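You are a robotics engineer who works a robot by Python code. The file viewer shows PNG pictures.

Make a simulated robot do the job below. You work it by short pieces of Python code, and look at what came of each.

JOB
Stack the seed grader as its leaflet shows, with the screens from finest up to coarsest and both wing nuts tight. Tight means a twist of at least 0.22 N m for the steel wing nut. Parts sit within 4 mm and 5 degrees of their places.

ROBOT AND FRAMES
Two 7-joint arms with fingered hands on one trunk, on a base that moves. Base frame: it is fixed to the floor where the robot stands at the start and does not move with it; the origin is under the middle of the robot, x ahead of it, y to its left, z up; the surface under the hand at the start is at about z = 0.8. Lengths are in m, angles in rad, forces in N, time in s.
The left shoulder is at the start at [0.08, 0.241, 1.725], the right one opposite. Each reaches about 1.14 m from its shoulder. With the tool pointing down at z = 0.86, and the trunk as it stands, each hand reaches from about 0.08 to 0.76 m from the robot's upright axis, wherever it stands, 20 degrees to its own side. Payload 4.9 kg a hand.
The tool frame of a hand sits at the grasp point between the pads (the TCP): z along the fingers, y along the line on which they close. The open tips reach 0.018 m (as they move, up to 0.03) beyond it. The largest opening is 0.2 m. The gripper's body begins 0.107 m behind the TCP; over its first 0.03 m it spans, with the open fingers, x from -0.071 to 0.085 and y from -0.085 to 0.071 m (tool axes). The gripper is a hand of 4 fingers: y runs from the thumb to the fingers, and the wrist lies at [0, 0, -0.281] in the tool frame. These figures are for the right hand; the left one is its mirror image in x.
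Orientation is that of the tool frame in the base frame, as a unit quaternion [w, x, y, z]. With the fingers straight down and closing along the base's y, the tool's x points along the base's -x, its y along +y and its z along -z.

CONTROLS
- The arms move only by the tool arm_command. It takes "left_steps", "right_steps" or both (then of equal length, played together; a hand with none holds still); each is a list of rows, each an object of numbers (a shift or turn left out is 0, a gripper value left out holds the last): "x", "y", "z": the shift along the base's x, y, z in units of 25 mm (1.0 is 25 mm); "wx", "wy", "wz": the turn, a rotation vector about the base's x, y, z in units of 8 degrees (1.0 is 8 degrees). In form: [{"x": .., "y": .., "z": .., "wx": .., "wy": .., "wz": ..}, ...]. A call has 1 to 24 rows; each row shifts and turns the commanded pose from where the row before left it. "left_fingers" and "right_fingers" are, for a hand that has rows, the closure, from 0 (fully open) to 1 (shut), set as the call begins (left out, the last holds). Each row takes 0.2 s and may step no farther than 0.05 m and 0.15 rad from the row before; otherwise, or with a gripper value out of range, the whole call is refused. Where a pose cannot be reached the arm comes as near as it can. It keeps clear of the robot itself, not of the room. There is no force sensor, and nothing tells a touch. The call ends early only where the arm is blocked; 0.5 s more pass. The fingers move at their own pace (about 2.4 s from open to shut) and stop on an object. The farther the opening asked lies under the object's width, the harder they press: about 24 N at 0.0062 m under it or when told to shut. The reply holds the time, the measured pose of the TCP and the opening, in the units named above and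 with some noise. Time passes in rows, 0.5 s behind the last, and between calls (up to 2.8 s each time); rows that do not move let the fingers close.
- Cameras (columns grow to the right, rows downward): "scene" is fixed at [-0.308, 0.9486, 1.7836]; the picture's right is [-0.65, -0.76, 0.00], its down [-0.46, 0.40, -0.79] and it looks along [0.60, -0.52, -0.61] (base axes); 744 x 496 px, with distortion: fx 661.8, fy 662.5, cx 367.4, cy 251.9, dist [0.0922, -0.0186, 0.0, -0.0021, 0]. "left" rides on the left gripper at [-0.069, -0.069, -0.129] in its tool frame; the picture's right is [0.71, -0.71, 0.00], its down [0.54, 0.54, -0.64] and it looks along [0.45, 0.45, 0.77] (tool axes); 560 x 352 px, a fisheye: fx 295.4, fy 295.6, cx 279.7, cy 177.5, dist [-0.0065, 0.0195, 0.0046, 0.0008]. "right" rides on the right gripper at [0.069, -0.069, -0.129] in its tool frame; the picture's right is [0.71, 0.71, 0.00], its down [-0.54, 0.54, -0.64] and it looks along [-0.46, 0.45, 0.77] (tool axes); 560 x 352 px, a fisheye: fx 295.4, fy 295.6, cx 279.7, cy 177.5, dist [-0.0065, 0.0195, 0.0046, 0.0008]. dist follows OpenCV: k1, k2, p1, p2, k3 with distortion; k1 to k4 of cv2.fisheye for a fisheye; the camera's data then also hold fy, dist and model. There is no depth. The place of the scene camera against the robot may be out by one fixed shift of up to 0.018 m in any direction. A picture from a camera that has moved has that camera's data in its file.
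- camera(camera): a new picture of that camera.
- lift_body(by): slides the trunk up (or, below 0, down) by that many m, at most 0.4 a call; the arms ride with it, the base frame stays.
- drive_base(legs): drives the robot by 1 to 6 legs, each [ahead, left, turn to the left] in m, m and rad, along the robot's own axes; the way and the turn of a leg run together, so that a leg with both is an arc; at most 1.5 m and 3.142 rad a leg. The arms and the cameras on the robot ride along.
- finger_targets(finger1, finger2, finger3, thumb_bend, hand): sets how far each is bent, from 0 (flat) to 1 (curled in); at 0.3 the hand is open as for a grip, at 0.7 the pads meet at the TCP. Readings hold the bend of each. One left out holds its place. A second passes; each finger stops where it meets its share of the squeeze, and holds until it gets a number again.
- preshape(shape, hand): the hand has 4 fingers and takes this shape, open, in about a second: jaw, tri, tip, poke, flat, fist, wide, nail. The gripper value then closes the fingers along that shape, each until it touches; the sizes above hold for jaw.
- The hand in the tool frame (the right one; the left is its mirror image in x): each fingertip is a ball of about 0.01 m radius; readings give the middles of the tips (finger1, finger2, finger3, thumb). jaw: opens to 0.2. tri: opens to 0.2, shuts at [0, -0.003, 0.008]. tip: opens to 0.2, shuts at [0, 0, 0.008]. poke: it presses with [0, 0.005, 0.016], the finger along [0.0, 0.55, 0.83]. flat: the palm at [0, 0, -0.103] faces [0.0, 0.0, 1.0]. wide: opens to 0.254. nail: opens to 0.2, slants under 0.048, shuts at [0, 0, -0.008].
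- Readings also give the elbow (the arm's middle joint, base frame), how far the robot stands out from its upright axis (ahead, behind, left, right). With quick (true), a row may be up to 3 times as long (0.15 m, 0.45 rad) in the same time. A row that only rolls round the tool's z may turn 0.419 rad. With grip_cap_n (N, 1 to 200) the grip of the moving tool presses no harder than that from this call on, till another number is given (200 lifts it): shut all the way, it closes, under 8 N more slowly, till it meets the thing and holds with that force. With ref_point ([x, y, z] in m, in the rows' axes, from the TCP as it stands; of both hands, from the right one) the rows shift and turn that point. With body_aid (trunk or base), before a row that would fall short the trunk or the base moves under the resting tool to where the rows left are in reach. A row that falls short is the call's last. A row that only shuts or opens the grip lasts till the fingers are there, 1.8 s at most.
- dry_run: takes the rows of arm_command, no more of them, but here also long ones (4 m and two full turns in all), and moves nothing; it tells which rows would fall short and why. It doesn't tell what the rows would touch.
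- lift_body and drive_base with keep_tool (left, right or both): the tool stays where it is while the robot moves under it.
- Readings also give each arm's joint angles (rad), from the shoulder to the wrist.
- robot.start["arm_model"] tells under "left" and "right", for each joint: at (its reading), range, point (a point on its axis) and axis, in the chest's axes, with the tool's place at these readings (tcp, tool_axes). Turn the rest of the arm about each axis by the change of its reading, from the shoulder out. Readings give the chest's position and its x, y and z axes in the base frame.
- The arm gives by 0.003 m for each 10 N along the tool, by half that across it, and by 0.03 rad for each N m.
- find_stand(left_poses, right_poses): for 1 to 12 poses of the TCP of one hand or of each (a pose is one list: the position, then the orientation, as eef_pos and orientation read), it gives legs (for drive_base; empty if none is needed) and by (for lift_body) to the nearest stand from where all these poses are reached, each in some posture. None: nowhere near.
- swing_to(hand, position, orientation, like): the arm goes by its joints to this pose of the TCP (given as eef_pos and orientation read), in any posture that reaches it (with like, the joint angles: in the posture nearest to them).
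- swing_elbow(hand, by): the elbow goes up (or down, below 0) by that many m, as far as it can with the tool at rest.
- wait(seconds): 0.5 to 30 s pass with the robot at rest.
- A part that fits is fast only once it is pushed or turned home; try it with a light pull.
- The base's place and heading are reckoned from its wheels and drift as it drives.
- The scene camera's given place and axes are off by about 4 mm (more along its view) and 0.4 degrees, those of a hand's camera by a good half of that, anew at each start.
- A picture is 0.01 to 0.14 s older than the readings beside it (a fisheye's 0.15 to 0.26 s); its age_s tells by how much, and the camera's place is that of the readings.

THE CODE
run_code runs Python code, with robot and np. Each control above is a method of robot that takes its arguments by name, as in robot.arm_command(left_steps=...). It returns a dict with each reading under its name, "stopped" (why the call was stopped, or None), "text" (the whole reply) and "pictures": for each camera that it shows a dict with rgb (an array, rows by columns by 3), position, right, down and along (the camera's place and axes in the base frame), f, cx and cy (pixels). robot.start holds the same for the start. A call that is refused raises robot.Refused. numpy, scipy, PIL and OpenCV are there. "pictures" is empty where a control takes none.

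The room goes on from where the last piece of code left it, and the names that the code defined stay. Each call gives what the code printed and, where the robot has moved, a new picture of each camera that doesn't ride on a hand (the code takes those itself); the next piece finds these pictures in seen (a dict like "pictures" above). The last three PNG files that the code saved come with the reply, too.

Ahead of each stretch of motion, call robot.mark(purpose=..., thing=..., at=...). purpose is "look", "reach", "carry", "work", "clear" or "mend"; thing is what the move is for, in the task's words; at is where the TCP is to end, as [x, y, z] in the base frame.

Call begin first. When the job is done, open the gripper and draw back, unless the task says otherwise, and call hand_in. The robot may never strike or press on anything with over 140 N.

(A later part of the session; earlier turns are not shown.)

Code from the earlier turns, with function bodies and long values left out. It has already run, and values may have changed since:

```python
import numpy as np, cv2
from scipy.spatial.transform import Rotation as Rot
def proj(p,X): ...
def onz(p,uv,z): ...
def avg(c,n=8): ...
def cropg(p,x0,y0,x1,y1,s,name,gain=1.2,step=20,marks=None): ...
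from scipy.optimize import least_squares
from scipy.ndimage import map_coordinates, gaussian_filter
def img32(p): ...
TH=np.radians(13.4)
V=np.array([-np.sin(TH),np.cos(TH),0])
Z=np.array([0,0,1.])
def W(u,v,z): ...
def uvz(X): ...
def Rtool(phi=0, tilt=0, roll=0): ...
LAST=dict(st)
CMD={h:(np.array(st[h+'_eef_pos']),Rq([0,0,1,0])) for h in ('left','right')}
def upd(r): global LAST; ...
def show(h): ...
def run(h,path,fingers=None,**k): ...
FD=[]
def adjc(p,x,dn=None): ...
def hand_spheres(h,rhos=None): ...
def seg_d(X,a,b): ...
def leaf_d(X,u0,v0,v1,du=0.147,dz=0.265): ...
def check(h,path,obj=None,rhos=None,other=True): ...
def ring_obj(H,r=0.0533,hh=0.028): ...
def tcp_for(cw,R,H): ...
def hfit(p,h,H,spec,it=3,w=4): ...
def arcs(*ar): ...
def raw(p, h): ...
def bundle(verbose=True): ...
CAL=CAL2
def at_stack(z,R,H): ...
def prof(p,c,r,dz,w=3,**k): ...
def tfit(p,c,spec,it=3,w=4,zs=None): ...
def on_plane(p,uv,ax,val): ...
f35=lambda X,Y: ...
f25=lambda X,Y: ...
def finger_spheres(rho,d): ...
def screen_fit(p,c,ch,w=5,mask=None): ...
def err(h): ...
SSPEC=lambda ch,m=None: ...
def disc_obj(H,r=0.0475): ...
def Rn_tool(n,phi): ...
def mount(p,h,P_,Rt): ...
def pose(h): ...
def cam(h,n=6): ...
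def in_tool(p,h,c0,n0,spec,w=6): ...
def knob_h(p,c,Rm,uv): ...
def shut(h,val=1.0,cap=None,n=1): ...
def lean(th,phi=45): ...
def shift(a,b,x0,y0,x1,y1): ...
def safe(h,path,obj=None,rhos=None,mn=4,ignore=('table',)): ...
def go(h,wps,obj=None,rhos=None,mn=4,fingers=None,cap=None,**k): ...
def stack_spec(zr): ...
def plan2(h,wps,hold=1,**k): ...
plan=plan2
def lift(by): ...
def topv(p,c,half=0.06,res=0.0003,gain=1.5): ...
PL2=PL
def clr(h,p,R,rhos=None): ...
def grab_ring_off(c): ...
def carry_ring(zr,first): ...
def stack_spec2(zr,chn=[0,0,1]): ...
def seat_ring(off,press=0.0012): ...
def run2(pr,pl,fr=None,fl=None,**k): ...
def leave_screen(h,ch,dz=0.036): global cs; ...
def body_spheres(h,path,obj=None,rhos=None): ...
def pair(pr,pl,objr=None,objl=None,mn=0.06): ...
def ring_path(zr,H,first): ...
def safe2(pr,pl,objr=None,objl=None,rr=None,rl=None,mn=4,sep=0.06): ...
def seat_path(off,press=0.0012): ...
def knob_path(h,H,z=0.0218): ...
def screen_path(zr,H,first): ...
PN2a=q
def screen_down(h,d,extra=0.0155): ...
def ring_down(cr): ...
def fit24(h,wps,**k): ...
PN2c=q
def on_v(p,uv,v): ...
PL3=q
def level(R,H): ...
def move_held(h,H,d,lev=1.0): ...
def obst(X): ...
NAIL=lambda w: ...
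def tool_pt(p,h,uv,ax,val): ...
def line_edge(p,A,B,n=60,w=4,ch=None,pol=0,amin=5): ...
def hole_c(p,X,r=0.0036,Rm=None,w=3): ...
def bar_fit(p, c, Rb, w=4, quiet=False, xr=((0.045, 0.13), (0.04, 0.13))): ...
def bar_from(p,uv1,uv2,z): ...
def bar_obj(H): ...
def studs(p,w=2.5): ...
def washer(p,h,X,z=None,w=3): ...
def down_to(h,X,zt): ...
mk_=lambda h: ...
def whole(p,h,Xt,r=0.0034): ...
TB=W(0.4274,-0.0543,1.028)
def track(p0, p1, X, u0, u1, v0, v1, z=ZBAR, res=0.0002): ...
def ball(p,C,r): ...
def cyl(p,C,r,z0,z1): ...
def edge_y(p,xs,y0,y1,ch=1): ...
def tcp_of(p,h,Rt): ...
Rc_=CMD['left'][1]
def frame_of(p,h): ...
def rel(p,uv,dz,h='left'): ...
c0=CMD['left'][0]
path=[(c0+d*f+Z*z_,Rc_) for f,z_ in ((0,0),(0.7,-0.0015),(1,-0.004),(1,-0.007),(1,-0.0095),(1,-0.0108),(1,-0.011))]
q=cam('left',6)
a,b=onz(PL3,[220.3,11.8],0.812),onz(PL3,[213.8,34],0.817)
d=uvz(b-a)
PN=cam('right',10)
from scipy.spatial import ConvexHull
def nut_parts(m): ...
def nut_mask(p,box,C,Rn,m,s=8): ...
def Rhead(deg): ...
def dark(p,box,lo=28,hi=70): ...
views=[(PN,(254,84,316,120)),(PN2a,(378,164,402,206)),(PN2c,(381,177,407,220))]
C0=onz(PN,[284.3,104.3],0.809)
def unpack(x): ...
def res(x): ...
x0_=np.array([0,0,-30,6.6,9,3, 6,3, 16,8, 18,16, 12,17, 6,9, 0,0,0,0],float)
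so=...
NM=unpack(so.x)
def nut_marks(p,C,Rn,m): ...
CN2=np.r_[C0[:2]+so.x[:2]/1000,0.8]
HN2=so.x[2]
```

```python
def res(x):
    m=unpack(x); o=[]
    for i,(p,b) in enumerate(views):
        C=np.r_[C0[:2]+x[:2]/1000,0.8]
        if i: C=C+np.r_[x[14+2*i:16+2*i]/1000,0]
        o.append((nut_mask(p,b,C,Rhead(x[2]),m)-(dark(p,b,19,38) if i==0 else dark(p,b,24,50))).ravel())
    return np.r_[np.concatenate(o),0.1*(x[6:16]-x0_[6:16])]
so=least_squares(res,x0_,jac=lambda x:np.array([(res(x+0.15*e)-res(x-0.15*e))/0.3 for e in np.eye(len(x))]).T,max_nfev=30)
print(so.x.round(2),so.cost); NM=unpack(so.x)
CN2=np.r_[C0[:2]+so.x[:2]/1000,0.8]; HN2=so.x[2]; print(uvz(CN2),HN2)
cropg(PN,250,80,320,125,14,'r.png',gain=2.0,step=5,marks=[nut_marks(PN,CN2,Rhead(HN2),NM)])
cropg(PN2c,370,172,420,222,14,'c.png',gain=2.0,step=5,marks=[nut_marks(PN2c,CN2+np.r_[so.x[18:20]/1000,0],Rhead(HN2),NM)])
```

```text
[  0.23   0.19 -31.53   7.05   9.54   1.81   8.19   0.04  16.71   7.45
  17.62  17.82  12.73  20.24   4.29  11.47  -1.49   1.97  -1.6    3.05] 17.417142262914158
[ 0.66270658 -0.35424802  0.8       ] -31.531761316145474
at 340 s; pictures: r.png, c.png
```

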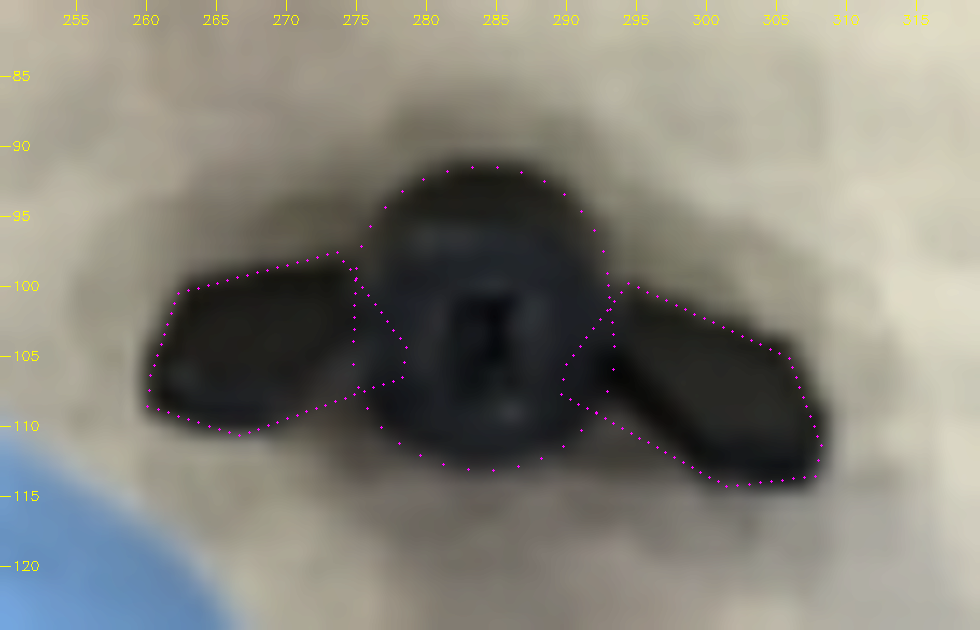

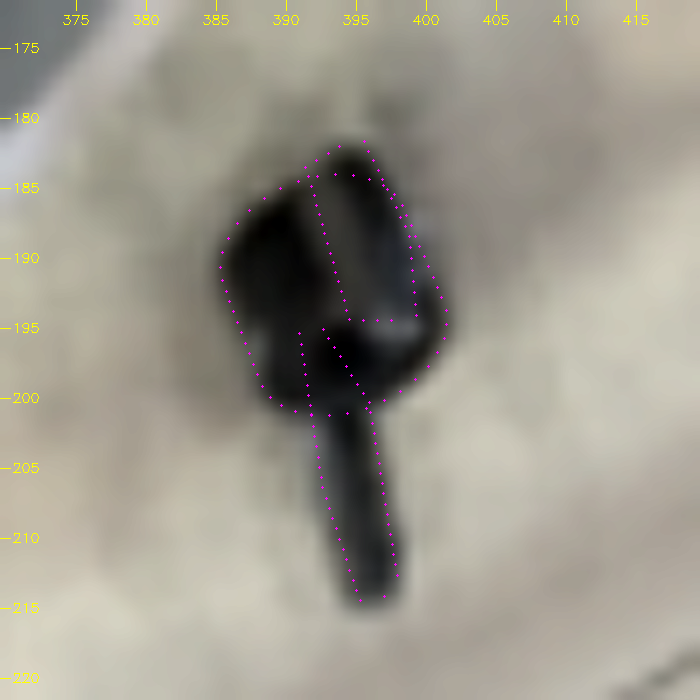

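```python
c0=CMD['left'][0]
path=[(c0+Z*z_,Rc_) for z_ in (0,0.0005,0.003,0.012,0.026,0.037,0.042,0.043)]
robot.mark(purpose='clear',thing='washer',at=path[-1][0].tolist())
run('left',path,fingers=0.83)
PA6=cam('left',6)
cropg(PA6,230,85,330,165,9,'l.png',gain=1.5,step=10)
N1=W(0.6752,0.4572,0.80)
robot.mark(purpose='reach',thing='wing nuts',at=(CN2+Z*0.0215).tolist())
for h in ('left','right'):
    upd(robot.preshape(shape='jaw',hand=h)); show(h)
```

```text
left t 342.4 uvz [0.4227 0.0926 1.0564] err mm [-2.8 -2.9  1.4] rot err deg [-0.28  0.16 -0.09] w 0.0348
  bend [0.0, 0.69, 0.0, 0.58] tips [[-0.1457, -0.0006, -0.0127], [0.0004, 0.0267, -0.0078], [0.1451, -0.0003, -0.0118], [0.0001, -0.027, -0.0083]]
  q [-0.892, -0.358, 0.553, 2.236, 0.199, -1.918, -0.117] elbow [0.0185, 0.3505, 1.2326] chest z 1.6637
left t 343.3 uvz [0.4227 0.0924 1.0562] err mm [-2.7 -3.   1.2] rot err deg [-0.28  0.16 -0.09] w 0.1913
  bend [0.29, 0.32, 0.29, 0.32] tips [[-0.1115, -0.0005, 0.0072], [-0.0003, 0.105, 0.0092], [0.1109, 0.0001, 0.0075], [-0.0003, -0.1077, 0.0073]]
  q [-0.892, -0.356, 0.553, 2.236, 0.199, -1.918, -0.117] elbow [0.0222, 0.3514, 1.2345] chest z 1.6637
right t 344.2 uvz [ 0.6635 -0.3532  0.8828] err mm [ 2.5 -1.2 -2.2] rot err deg [-0.11 -0.01  0.06] w 0.1929
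  bend [0.29, 0.3, 0.29, 0.32] tips [[0.1112, -0.0001, 0.0071], [-0.0003, 0.109, 0.0088], [-0.1108, 0.0012, 0.0083], [0.0007, -0.107, 0.0094]]
  q [-0.049, 0.496, -0.058, 0.867, 0.026, -1.358, -2.059] elbow [0.3324, -0.2256, 1.2907] chest z 1.6637
at 344 s; pictures: scene, l.png
```

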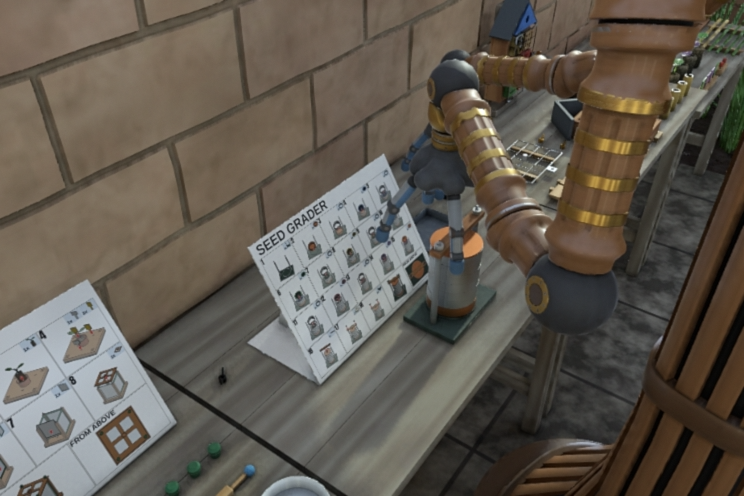

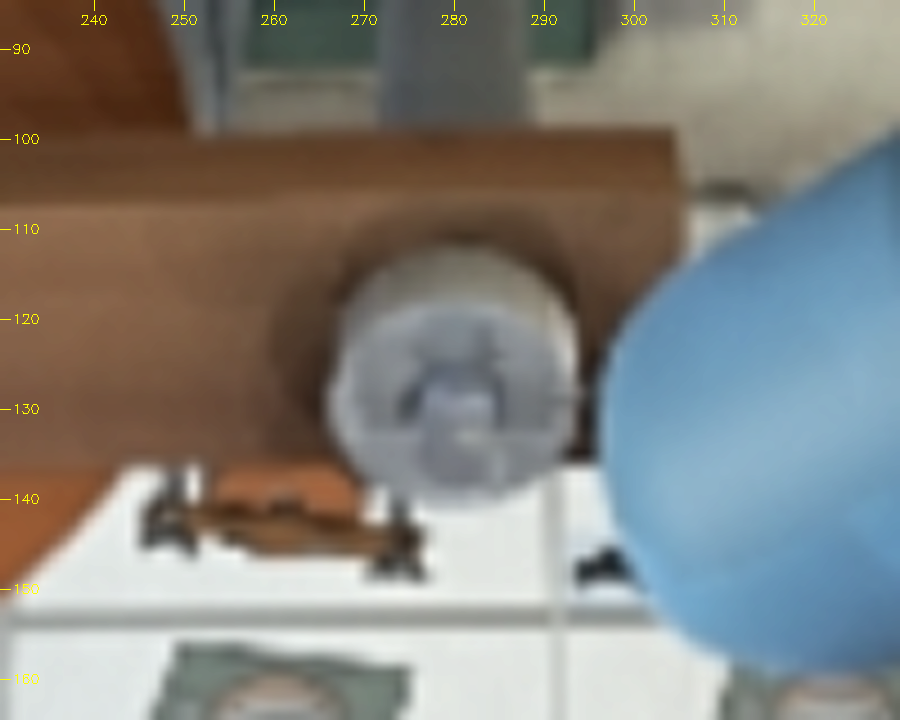

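```python
RN1=Rtool(-95); RN2=Rtool(103.5)
pl=fit24('left',[(W(0.425,0.14,1.06),None),(W(0.45,0.42,1.02),Rtool(-80)),(W(0.62,0.462,0.92),RN1),(W(0.675,0.459,0.88),RN1),(W(0.675,0.459,0.848),RN1)],hold=2)
pr=plan('right',[(CN2+Z*0.037+W(-0.0015,0.0013,0),RN2)],n=13,hold=2)
print(len(pl),len(pr))
check('left',pl[:8],None,[0.115]*4); 
safe2(pr,pl,rr=[0.04]*4,rl=[0.04]*4)
```

```text
21 16
clear: {} rows 7 q4 min 2.17 q6 -1.93..-1.86 q7 -1.21..-0.15
right clear: {'hand-table': (18, 15)} rows 15 q4 min 0.64 q6 -1.37..-1.20 q7 -2.06..-1.95
left clear: {'hand-postA': (24, 2), 'hand-leaflet': (9, 15), 'hand-leaflet2': (34, 20), 'hand-table': (29, 20)} rows 20 q4 min 0.99 q6 -1.93..-1.32 q7 -2.30..-0.15
between arms min 0.287 at row 0 of 20
every row is in reach
left fingertips at the last pose, as now bent (base frame): [[0.441, 0.585, 0.842], [0.566, 0.492,
at 344 s; pictures: scene
```

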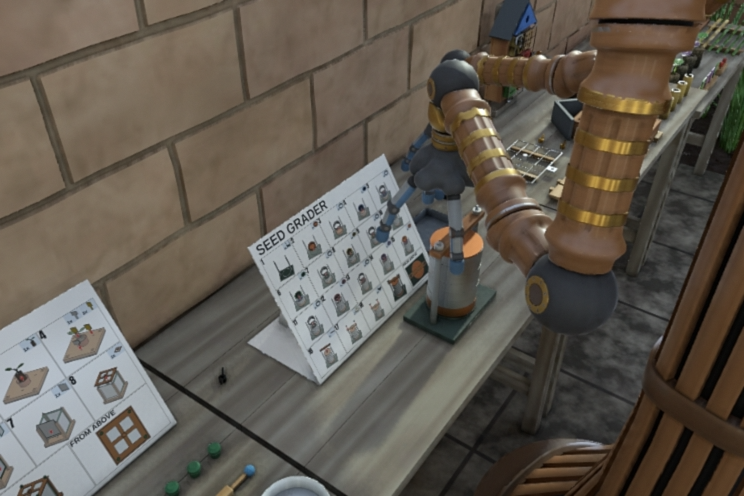

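```python
pl=fit24('left',[(W(0.425,0.14,1.06),None),(W(0.44,0.45,1.0),Rtool(-80)),(W(0.60,0.488,0.905),RN1),(W(0.675,0.461,0.872),RN1),(W(0.675,0.459,0.846),RN1)],hold=2)
safe2(pr,pl,rr=[0.04]*4,rl=[0.04]*4,mn=18)
run2(pr,pl,fr=0.85,fl=0.85)
PN=cam('right',8); PM=cam('left',8)
cropg(PN,230,90,330,190,9,'r.png',gain=1.6,step=10,marks=[nut_marks(PN,CN2,Rhead(HN2),NM)])
cropg(PM,230,90,330,190,9,'l.png',gain=1.6,step=10,marks=[nut_marks(PM,N1,Rhead(-50),NM)])
```

```text
right clear: {'hand-table': (18, 15)} rows 15 q4 min 0.64 q6 -1.37..-1.20 q7 -2.06..-1.95
left clear: {'hand-postA': (24, 2), 'hand-leaflet': (30, 16), 'hand-leaflet2': (34, 21), 'hand-table': (27, 21)} rows 21 q4 min 0.98 q6 -1.93..-1.31 q7 -2.34..-0.15
between arms min 0.287 at row 0 of 21
every row is in reach
left fingertips at the last pose, as now bent (base frame): [[0.441, 0.584, 0.84], [0.566, 0.491, 
right t 349.5 uvz [ 0.6629 -0.3551  0.8357] err mm [ 1.6 -2.1 -1.3] rot err deg [-0.23  0.11 -0.19] w 0.0308
  bend [0.64, 0.64, 0.64, 0.64] tips [[0.0245, 0.0003, 0.0075], [0.0007, 0.0258, 0.0087], [-0.025, -0.0002, 0.0082], [0.0004, -0.0248, 0.0084]]
  q [-0.059, 0.572, -0.042, 0.62, 0.021, -1.189, -1.953] elbow [0.3583, -0.2244, 1.3145] chest z 1.664
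left t 349.5 uvz [0.6737 0.4568 0.8478] err mm [-1.3 -2.2  1.8] rot err deg [-0.08  0.24 -0.14] w 0.0311
  bend [0.64, 0.64, 0.64, 0.64] tips [[-0.0247, -0.0003, 0.0085], [-0.0002, 0.0252, 0.0087], [0.0257, 0.0005, 0.0079], [-0.0003, -0.0246, 0.0079]]
  q [-1.815, -0.749, 1.501, 1.005, 0.853, -1.124, -1.545] elbow [0.1934, 0.5241, 1.3357] chest z 1.664
at 349 s; pictures: scene, r.png, l.png
```

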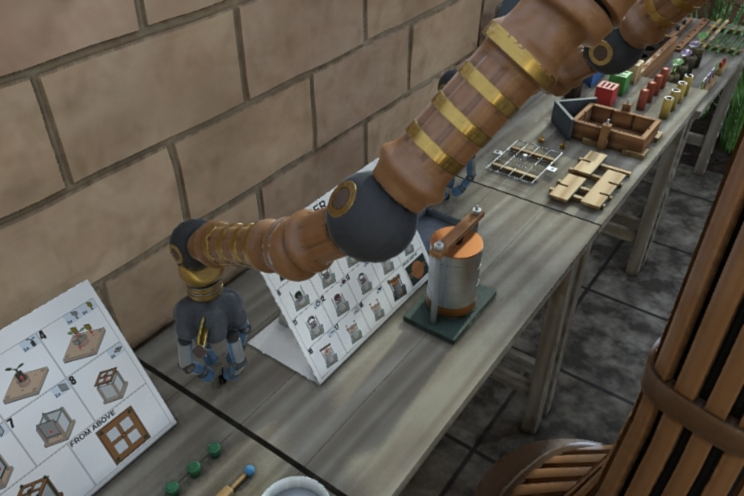

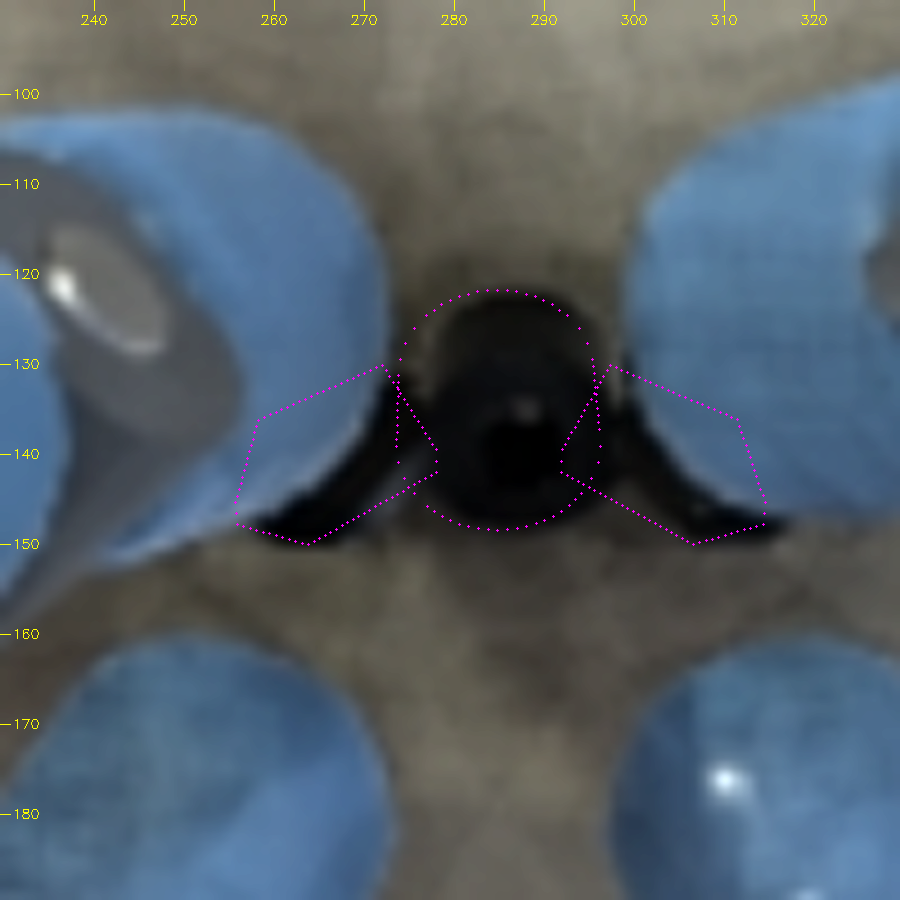

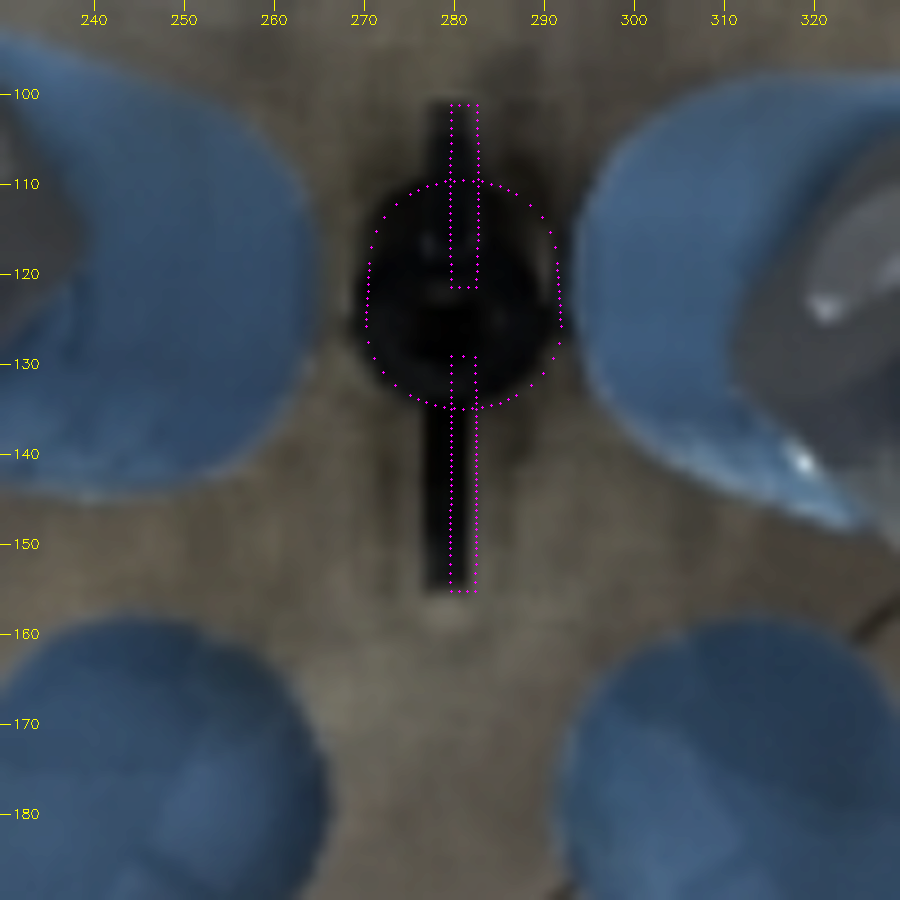

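```python
P_,Rt=pose('right')
Xn=CN2+ (onz(PN,[287.3,135],0.805)-onz(PN,[285,135],0.805))
d=Xn+Z*0.0218-P_; print(uvz(d))
tg=CMD['right'][0]+d
robot.mark(purpose='reach',thing='right wing nut',at=tg.tolist())
run('right',plan('right',[(tg,None)],v=0.007,acc=3,hold=2))
PN=cam('right',8); P_,Rt=pose('right')
cropg(PN,240,110,330,200,10,'r.png',gain=1.8,step=10,marks=[nut_marks(PN,np.r_[P_[:2],0.8],Rhead(HN2),NM)])
```

```text
[-0.00151418  0.00168203 -0.01437994]
right t 351.0 uvz [ 0.6629 -0.3526  0.8217] err mm [ 3.2 -1.4 -0.9] rot err deg [-0.23  0.11 -0.19] w 0.0309
  bend [0.64, 0.64, 0.64, 0.64] tips [[0.0245, 0.0003, 0.0075], [0.0007, 0.0258, 0.0087], [-0.025, -0.0002, 0.0082], [0.0004, -0.0248, 0.0084]]
  q [-0.065, 0.611, -0.042, 0.508, 0.024, -1.117, -1.95] elbow [0.3682, -0.2201, 1.3235] chest z 1.664
at 351 s; pictures: scene, r.png
```

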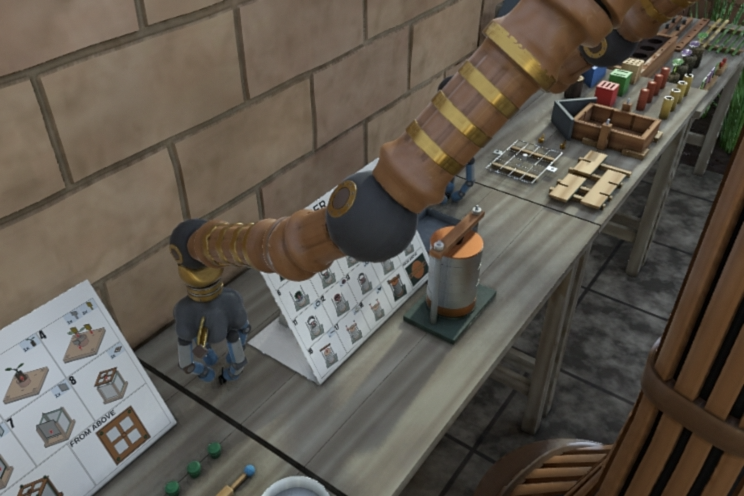

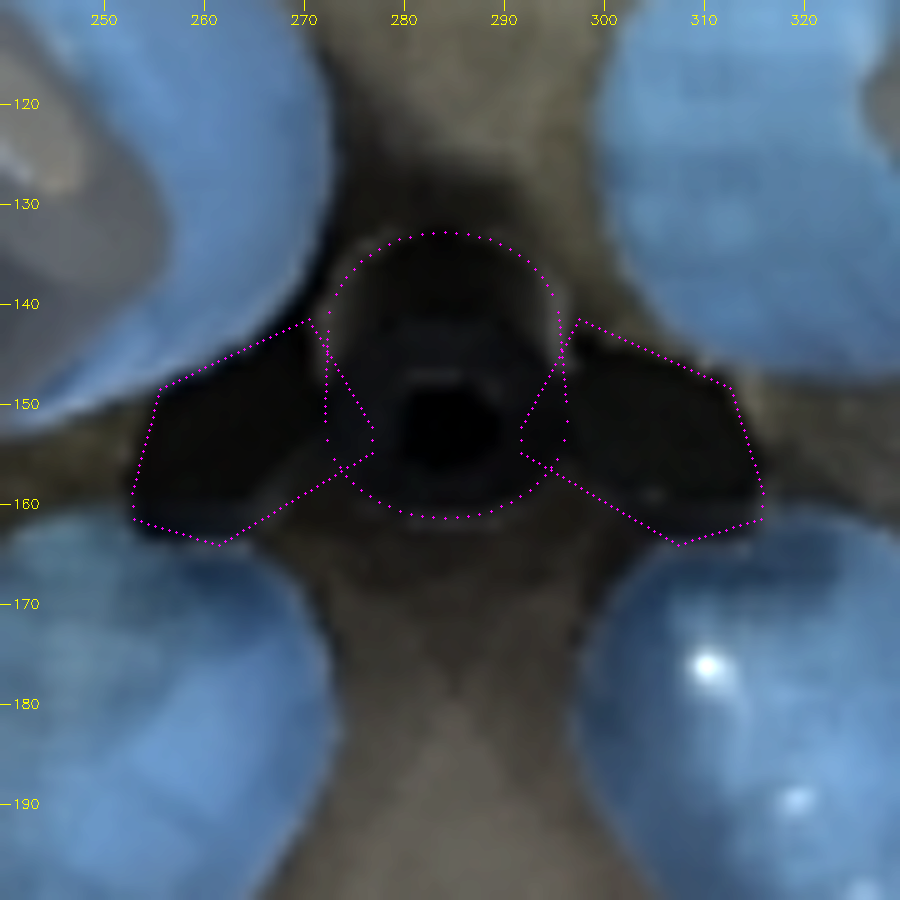

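```python
p0,R0c=CMD['right']
path=[(p0,R0c)]*4+[(p0+Z*z_,R0c) for z_ in (0.004,0.012,0.018,0.02,0.02)]
robot.mark(purpose='carry',thing='right wing nut',at=(TB+Z*0.03).tolist())
run('right',path,fingers=1.0,grip_cap_n=8)
PNh=cam('right',8); P_,Rt=pose('right')
cropg(PNh,240,110,330,200,10,'r.png',gain=2.2,step=10,marks=[nut_marks(PNh,P_-Z*0.0217,Rhead(HN2),NM)])
```

```text
right t 353.5 uvz [ 0.6598 -0.3526  0.8425] err mm [ 0.2 -1.4 -0.1] rot err deg [-0.23  0.11 -0.19] w 0.0113
  bend [0.7, 0.7, 0.7, 0.68] tips [[0.0104, -0.0019, 0.0072], [-0.002, 0.0113, 0.0055], [-0.0106, -0.0002, 0.0061], [-0.0003, -0.0101, 0.005]]
  q [-0.059, 0.545, -0.045, 0.686, 0.023, -1.227, -1.948] elbow [0.346, -0.2224, 1.3052] chest z 1.664
at 354 s; pictures: scene, r.png
```

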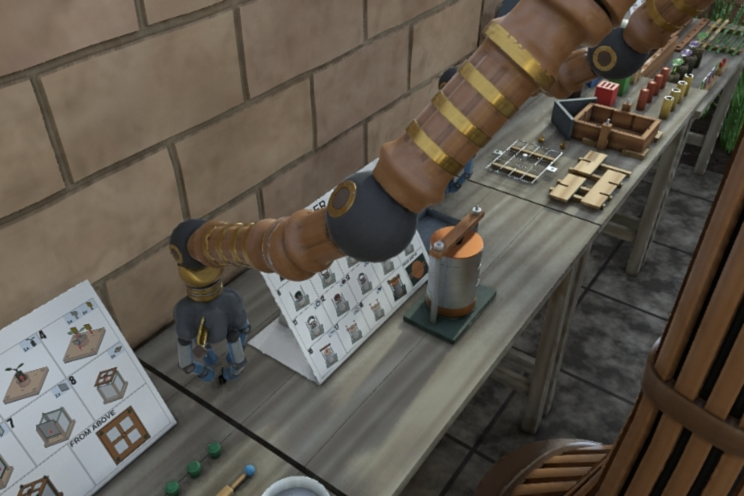

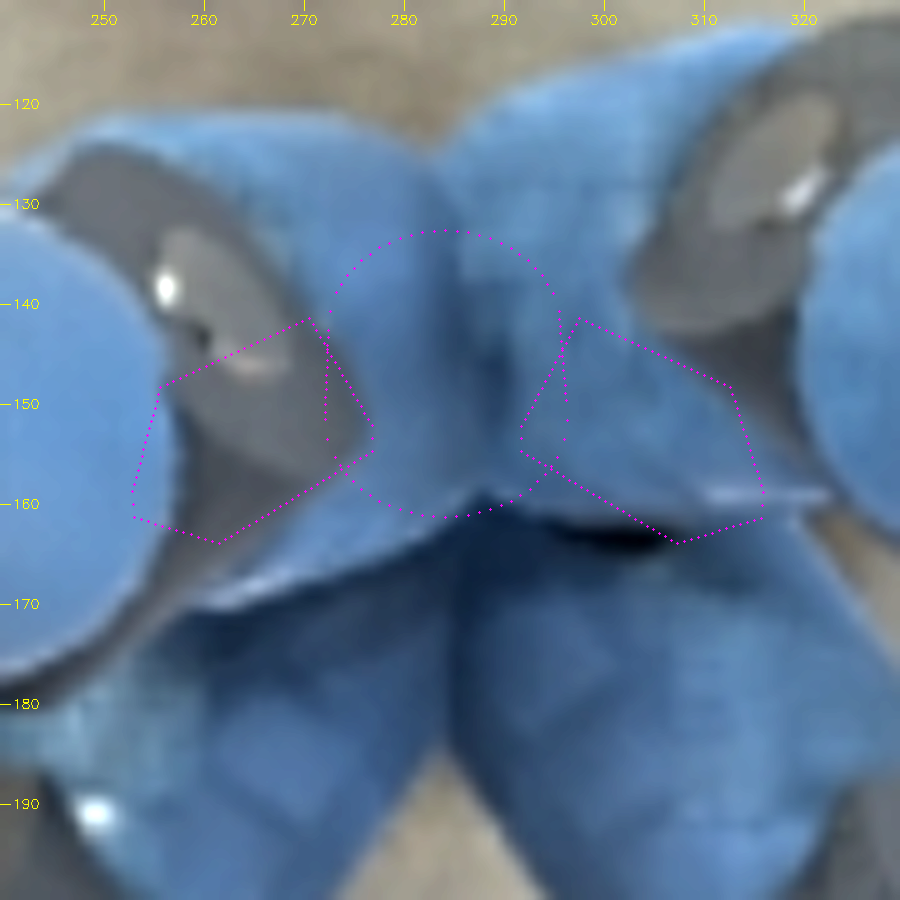

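```python
cropg(PNh,180,50,400,250,4,'r.png',gain=1.6,step=20,marks=[nut_marks(PNh,CN2,Rhead(HN2),NM)])
S_=adjc(avg('scene',8),CAL['S']); uv=proj(S_,CN2)[0]; print(uv)
cropg(S_,int(uv[0])-35,int(uv[1])-45,int(uv[0])+35,int(uv[1])+20,12,'s.png',gain=1.8,step=10)
print(LAST['text'])
```

```text
[445.48174852 196.79578089]
t: 353.5
left_eef_pos: [0.5497, 0.6004, 0.8477]
left_orientation: [0.001, 0.997, 0.072, -0.002]
left_width: 0.0311
left_shape: jaw
left_bend: [0.64, 0.64, 0.64, 0.64]
left_fingertips: [[-0.0247, -0.0003, 0.0085], [-0.0002, 0.0252, 0.0087], [0.0257, 0.0005, 0.0079], [-0.0003, -0.0246, 0.0079]]
left_joint angles: [-1.815, -0.749, 1.501, 1.005, 0.853, -1.124, -1.545]
left_elbow: [0.1934, 0.5241, 1.3357]
right_eef_pos: [0.7236, -0.1901, 0.8425]
right_orientation: [-0.001, -0.231, 0.973, -0.002]
right_width: 0.0113
right_shape: jaw
right_bend: [0.7, 0.7, 0.7, 0.68]
right_fingertips: [[0.0104, -0.0019, 0.0072], [-0.002, 0.0113, 0.0055], [-0.0106, -0.0002, 0.0061], [-0.0003, -0.0101, 0.005]]
right_joint angles: [-0.059, 0.545, -0.045, 0.686, 0.023, -1.227, -1.948]
right_elbow: [0.346, -0.2224, 1.3052]
right joints allow a turn about the tool's z of: [5.236, -1.047]
trunk travel left (down, up): [-0.683, 0.157]
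robot x, y, heading: [0.0044, 0.0007, 0.002]
stands out: [0.795, 0.3, 0.682, 0.321]
chest position: [0.0066, 0.0025, 1.664]
chest axes: [[1.0, 0.0, -0.0042], [0.0, 1.0, -0.0018], [0.0042, 0.0018, 1.0]]
at 354 s; pictures: r.png, s.png
```

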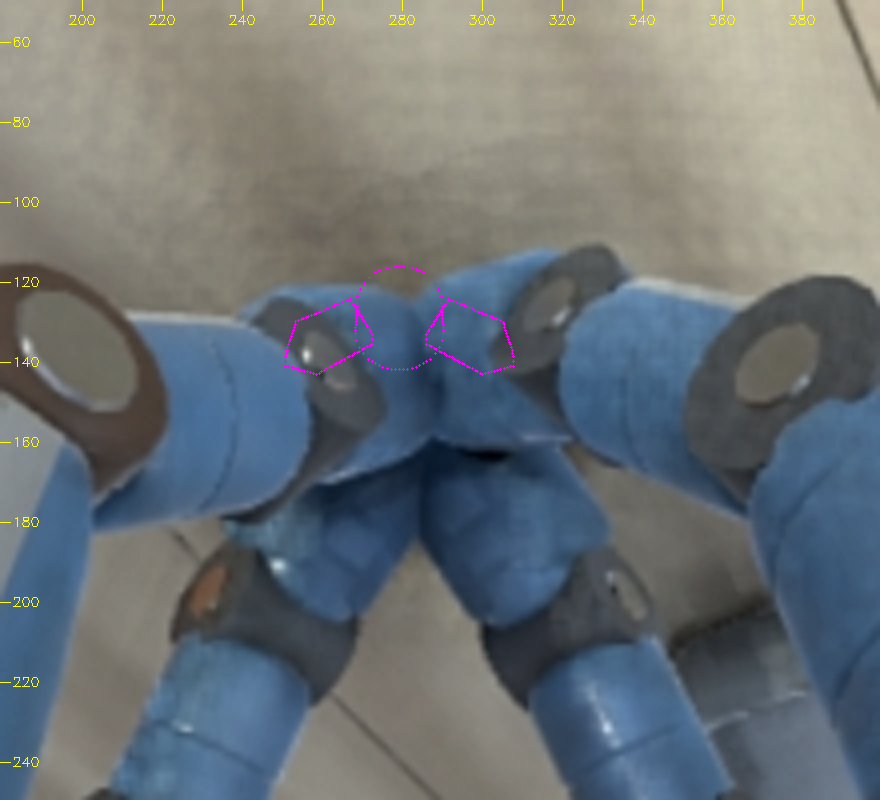

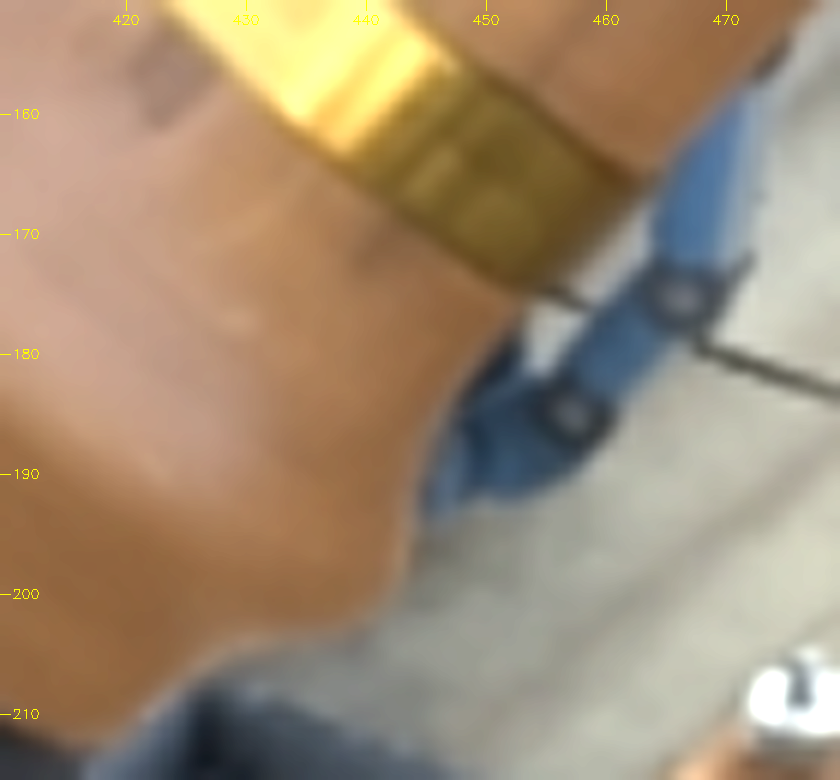

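```python
PNh=cam('right',20)
def gam(p,x0,y0,x1,y1,s,name,g=0.5,marks=None,step=10,k=1.0):
    q=dict(p); q['rgb']=(255*(np.clip(img32(p)*k,0,255)/255)**g).astype(np.uint8); cropg(q,x0,y0,x1,y1,s,name,gain=1,step=step,marks=marks)
gam(PNh,235,105,345,205,9,'r.png',g=0.55,k=1.5)
gam(PN,235,105,345,205,9,'r0.png',g=0.55,k=1.5)
for k in range(3):
    r=robot.camera(camera='right'); print(r.get('right_width'),r.get('right_fingertips'),r.get('t'))
print([ (f[0],f[1],f[2]) for f in FD][-6:])
```

```text
None None None
None None None
None None None
[('right', [0.55, 0.32, 0.55, 0.65], [[0.0474, 0.0002, 0.0085], [0.0001, 0.1038, 0.0075], [-0.047, 0.0001, 0.0098], [-0.0001, -0.0225, 0.0085]]), ('right', [0.5, 0.29, 0.5, 0.61], [[0.0592, 0.0007, 0.0091], [0.0003, 0.1131, 0.006], [-0.0598, 0.0001, 0.0094], [0.0005, -0.0319, 0.008]]), ('right', [0.55, 0.34, 0.56, 0.65], [[0.0476, -0.0009, 0.0093], [0.0, 0.1012, 0.0069], [-0.0453, -0.0001, 0.006], [-0.0001, -0.0224, 0.0081]]), ('right', [0.5, 0.29, 0.5, 0.6], [[0.0605, -0.0005, 0.0076], [-0.0002, 0.1121, 0.0065], [-0.0585, 0.0002, 0.0082], [-0.0001, -0.0332, 0.0073]]), ('right', [0.55, 0.33, 0.56, 0.65], [[0.0476, 0.0003, 0.0072], [-0.0005, 0.1011, 0.0072], [-0.0442, -0.0012, 0.0083], [0.0011, -0.0226, 0.0076]]), ('right', [0.5, 0.3, 0.5, 0.61], [[0.0593, 0.0006, 0.0079], [-0.0002, 0.1097, 0.0075], [-0.0598, 0.0008, 0.0076], [0.0006, -0.0331, 0.0082]])]
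at 354 s; pictures: r.png, r0.png
```

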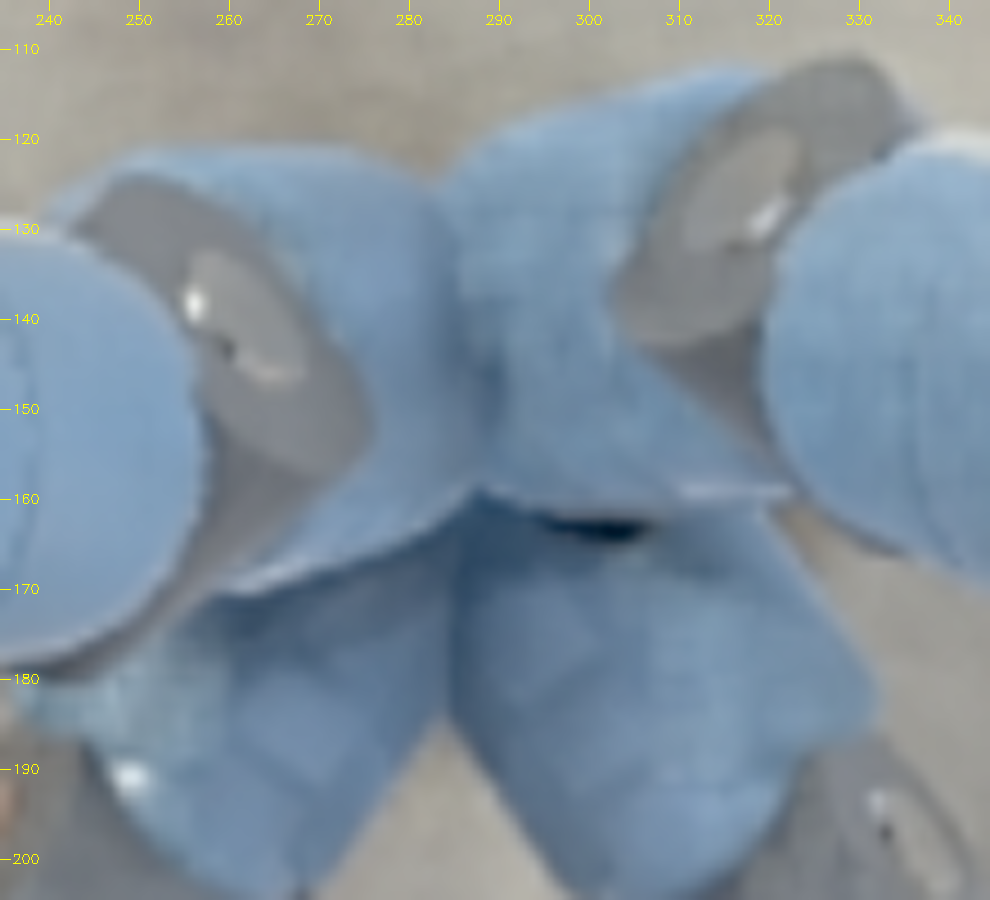

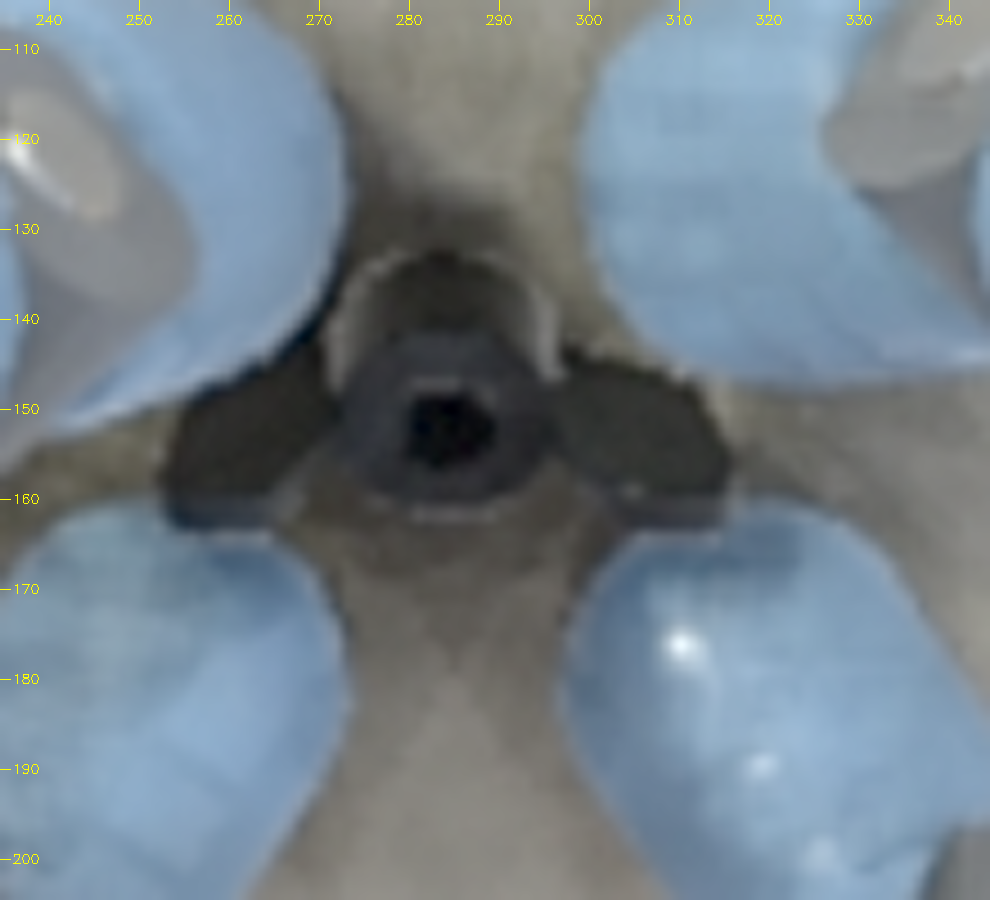

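```python
Pold=views[0][0]
def warp_to(pnew,pold,box,z=0.8):
    x0,y0,x1,y1=box; xs,ys=np.meshgrid(np.arange(x0,x1),np.arange(y0,y1)); X=np.array([onz(pnew,[x,y],z) for x,y in zip(xs.ravel(),ys.ravel())]); uv=proj(pold,X)
    out=dict(pnew); im=np.zeros_like(img32(pnew)); 
    for c in range(3): im[y0:y1,x0:x1,c]=map_coordinates(img32(pold)[:,:,c],[uv[:,1],uv[:,0]],order=1).reshape(xs.shape)
    out['f32']=im; out['rgb']=im.clip(0,255).astype(np.uint8); return out
box=(220,60,350,150)
Wp=warp_to(PNh,Pold,box)
cropg(Wp,*box,7,'w.png',gain=2.0,step=10); cropg(PNh,*box,7,'r.png',gain=2.0,step=10)
g=img32(PNh).mean(2); print(g[104:126:2,270:292:3].round())
print(img32(PNh)[161:167,296:308:2].round().astype(int).tolist())
```

```text
[[71. 73. 74. 76. 77. 79. 81. 80.]
 [69. 71. 74. 75. 75. 77. 79. 79.]
 [65. 69. 74. 73. 72. 76. 78. 78.]
 [67. 69. 74. 73. 71. 74. 77. 73.]
 [68. 69. 73. 74. 72. 71. 71. 73.]
 [68. 67. 67. 71. 70. 69. 72. 75.]
 [64. 64. 65. 66. 65. 68. 73. 74.]
 [62. 64. 68. 66. 64. 65. 72. 80.]
 [64. 65. 67. 66. 63. 68. 75. 86.]
 [84. 81. 70. 63. 60. 69. 79. 77.]
 [76. 74. 72. 70. 66. 71. 75. 72.]]
[[[25, 35, 49], [29, 40, 53], [29, 39, 52], [29, 39, 52], [32, 42, 55], [33, 44, 56]], [[11, 19, 30], [18, 25, 35], [18, 24, 33], [16, 22, 31], [19, 25, 34], [23, 30, 39]], [[2, 10, 19], [2, 7, 15], [1, 5, 12], [0, 4, 9], [1, 5, 11], [8, 13, 20]], [[9, 17, 27], [8, 14, 23], [2, 7, 14], [0, 4, 9], [0, 4, 10], [12, 19, 25]], [[12, 22, 33], [12, 20, 31], [9, 16, 26], [10, 16, 24], [13, 20, 28], [21, 30, 39]], [[14, 24, 37], [14, 24, 36], [15, 24, 36], [20, 29, 40], [26, 36, 46], [28, 40, 50]]]
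at 354 s; pictures: w.png, r.png
```

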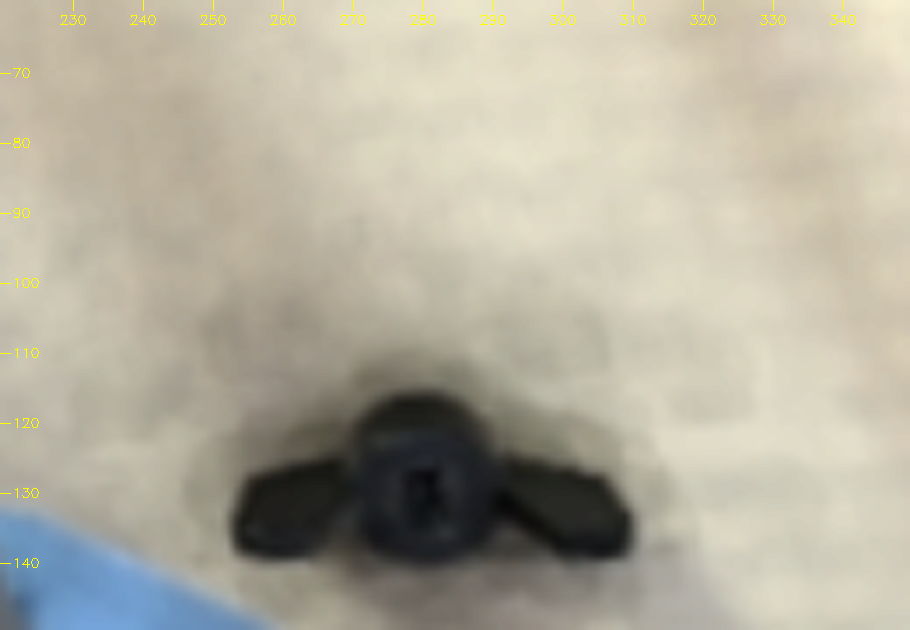

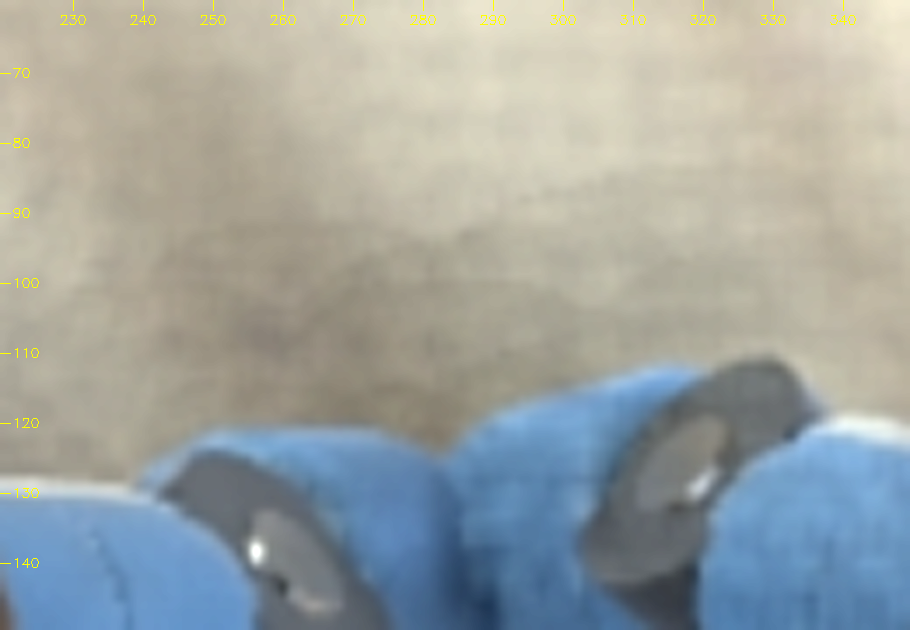

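```python
p0,R0c=CMD['right']
path=[(p0-Z*z_,R0c) for z_ in (0,0.004,0.010,0.014,0.017,0.019,0.020,0.020)]
robot.mark(purpose='mend',thing='right wing nut, gripped askew',at=path[-1][0].tolist())
run('right',path)
q=cam('right',8); gam(q,235,105,345,205,8,'r0.png',g=0.55,k=1.5)
shut('right',0.85)
PN=cam('right',8); P_,Rt=pose('right')
gam(PN,235,105,345,205,8,'r.png',g=0.55,k=1.5,marks=[nut_marks(PN,np.r_[P_[:2],0.8],Rhead(HN2),NM)])
```

```text
right t 355.0 uvz [ 0.6607 -0.3527  0.8251] err mm [ 1.1 -1.5  2.5] rot err deg [-0.23  0.11 -0.19] w 0.0116
  bend [0.7, 0.7, 0.71, 0.68] tips [[0.0104, -0.0019, 0.0072], [-0.002, 0.0113, 0.0055], [-0.0113, -0.0005, 0.0051], [-0.0004, -0.0092, 0.0052]]
  q [-0.063, 0.599, -0.047, 0.541, 0.026, -1.138, -1.948] elbow [0.3661, -0.2231, 1.3192] chest z 1.6641
right t 356.5 uvz [ 0.6591 -0.3515  0.8212] err mm [-0.6 -0.2 -1.4] rot err deg [-0.23  0.11 -0.19] w 0.0303
  bend [0.64, 0.64, 0.64, 0.64] tips [[0.0247, -0.0003, 0.0076], [-0.0005, 0.0261, 0.0076], [-0.0246, 0.0003, 0.0079], [0.0, -0.0252, 0.0077]]
  q [-0.065, 0.602, -0.047, 0.525, 0.026, -1.124, -1.948] elbow [0.3652, -0.2213, 1.3196] chest z 1.6636
at 356 s; pictures: scene, r0.png, r.png
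```

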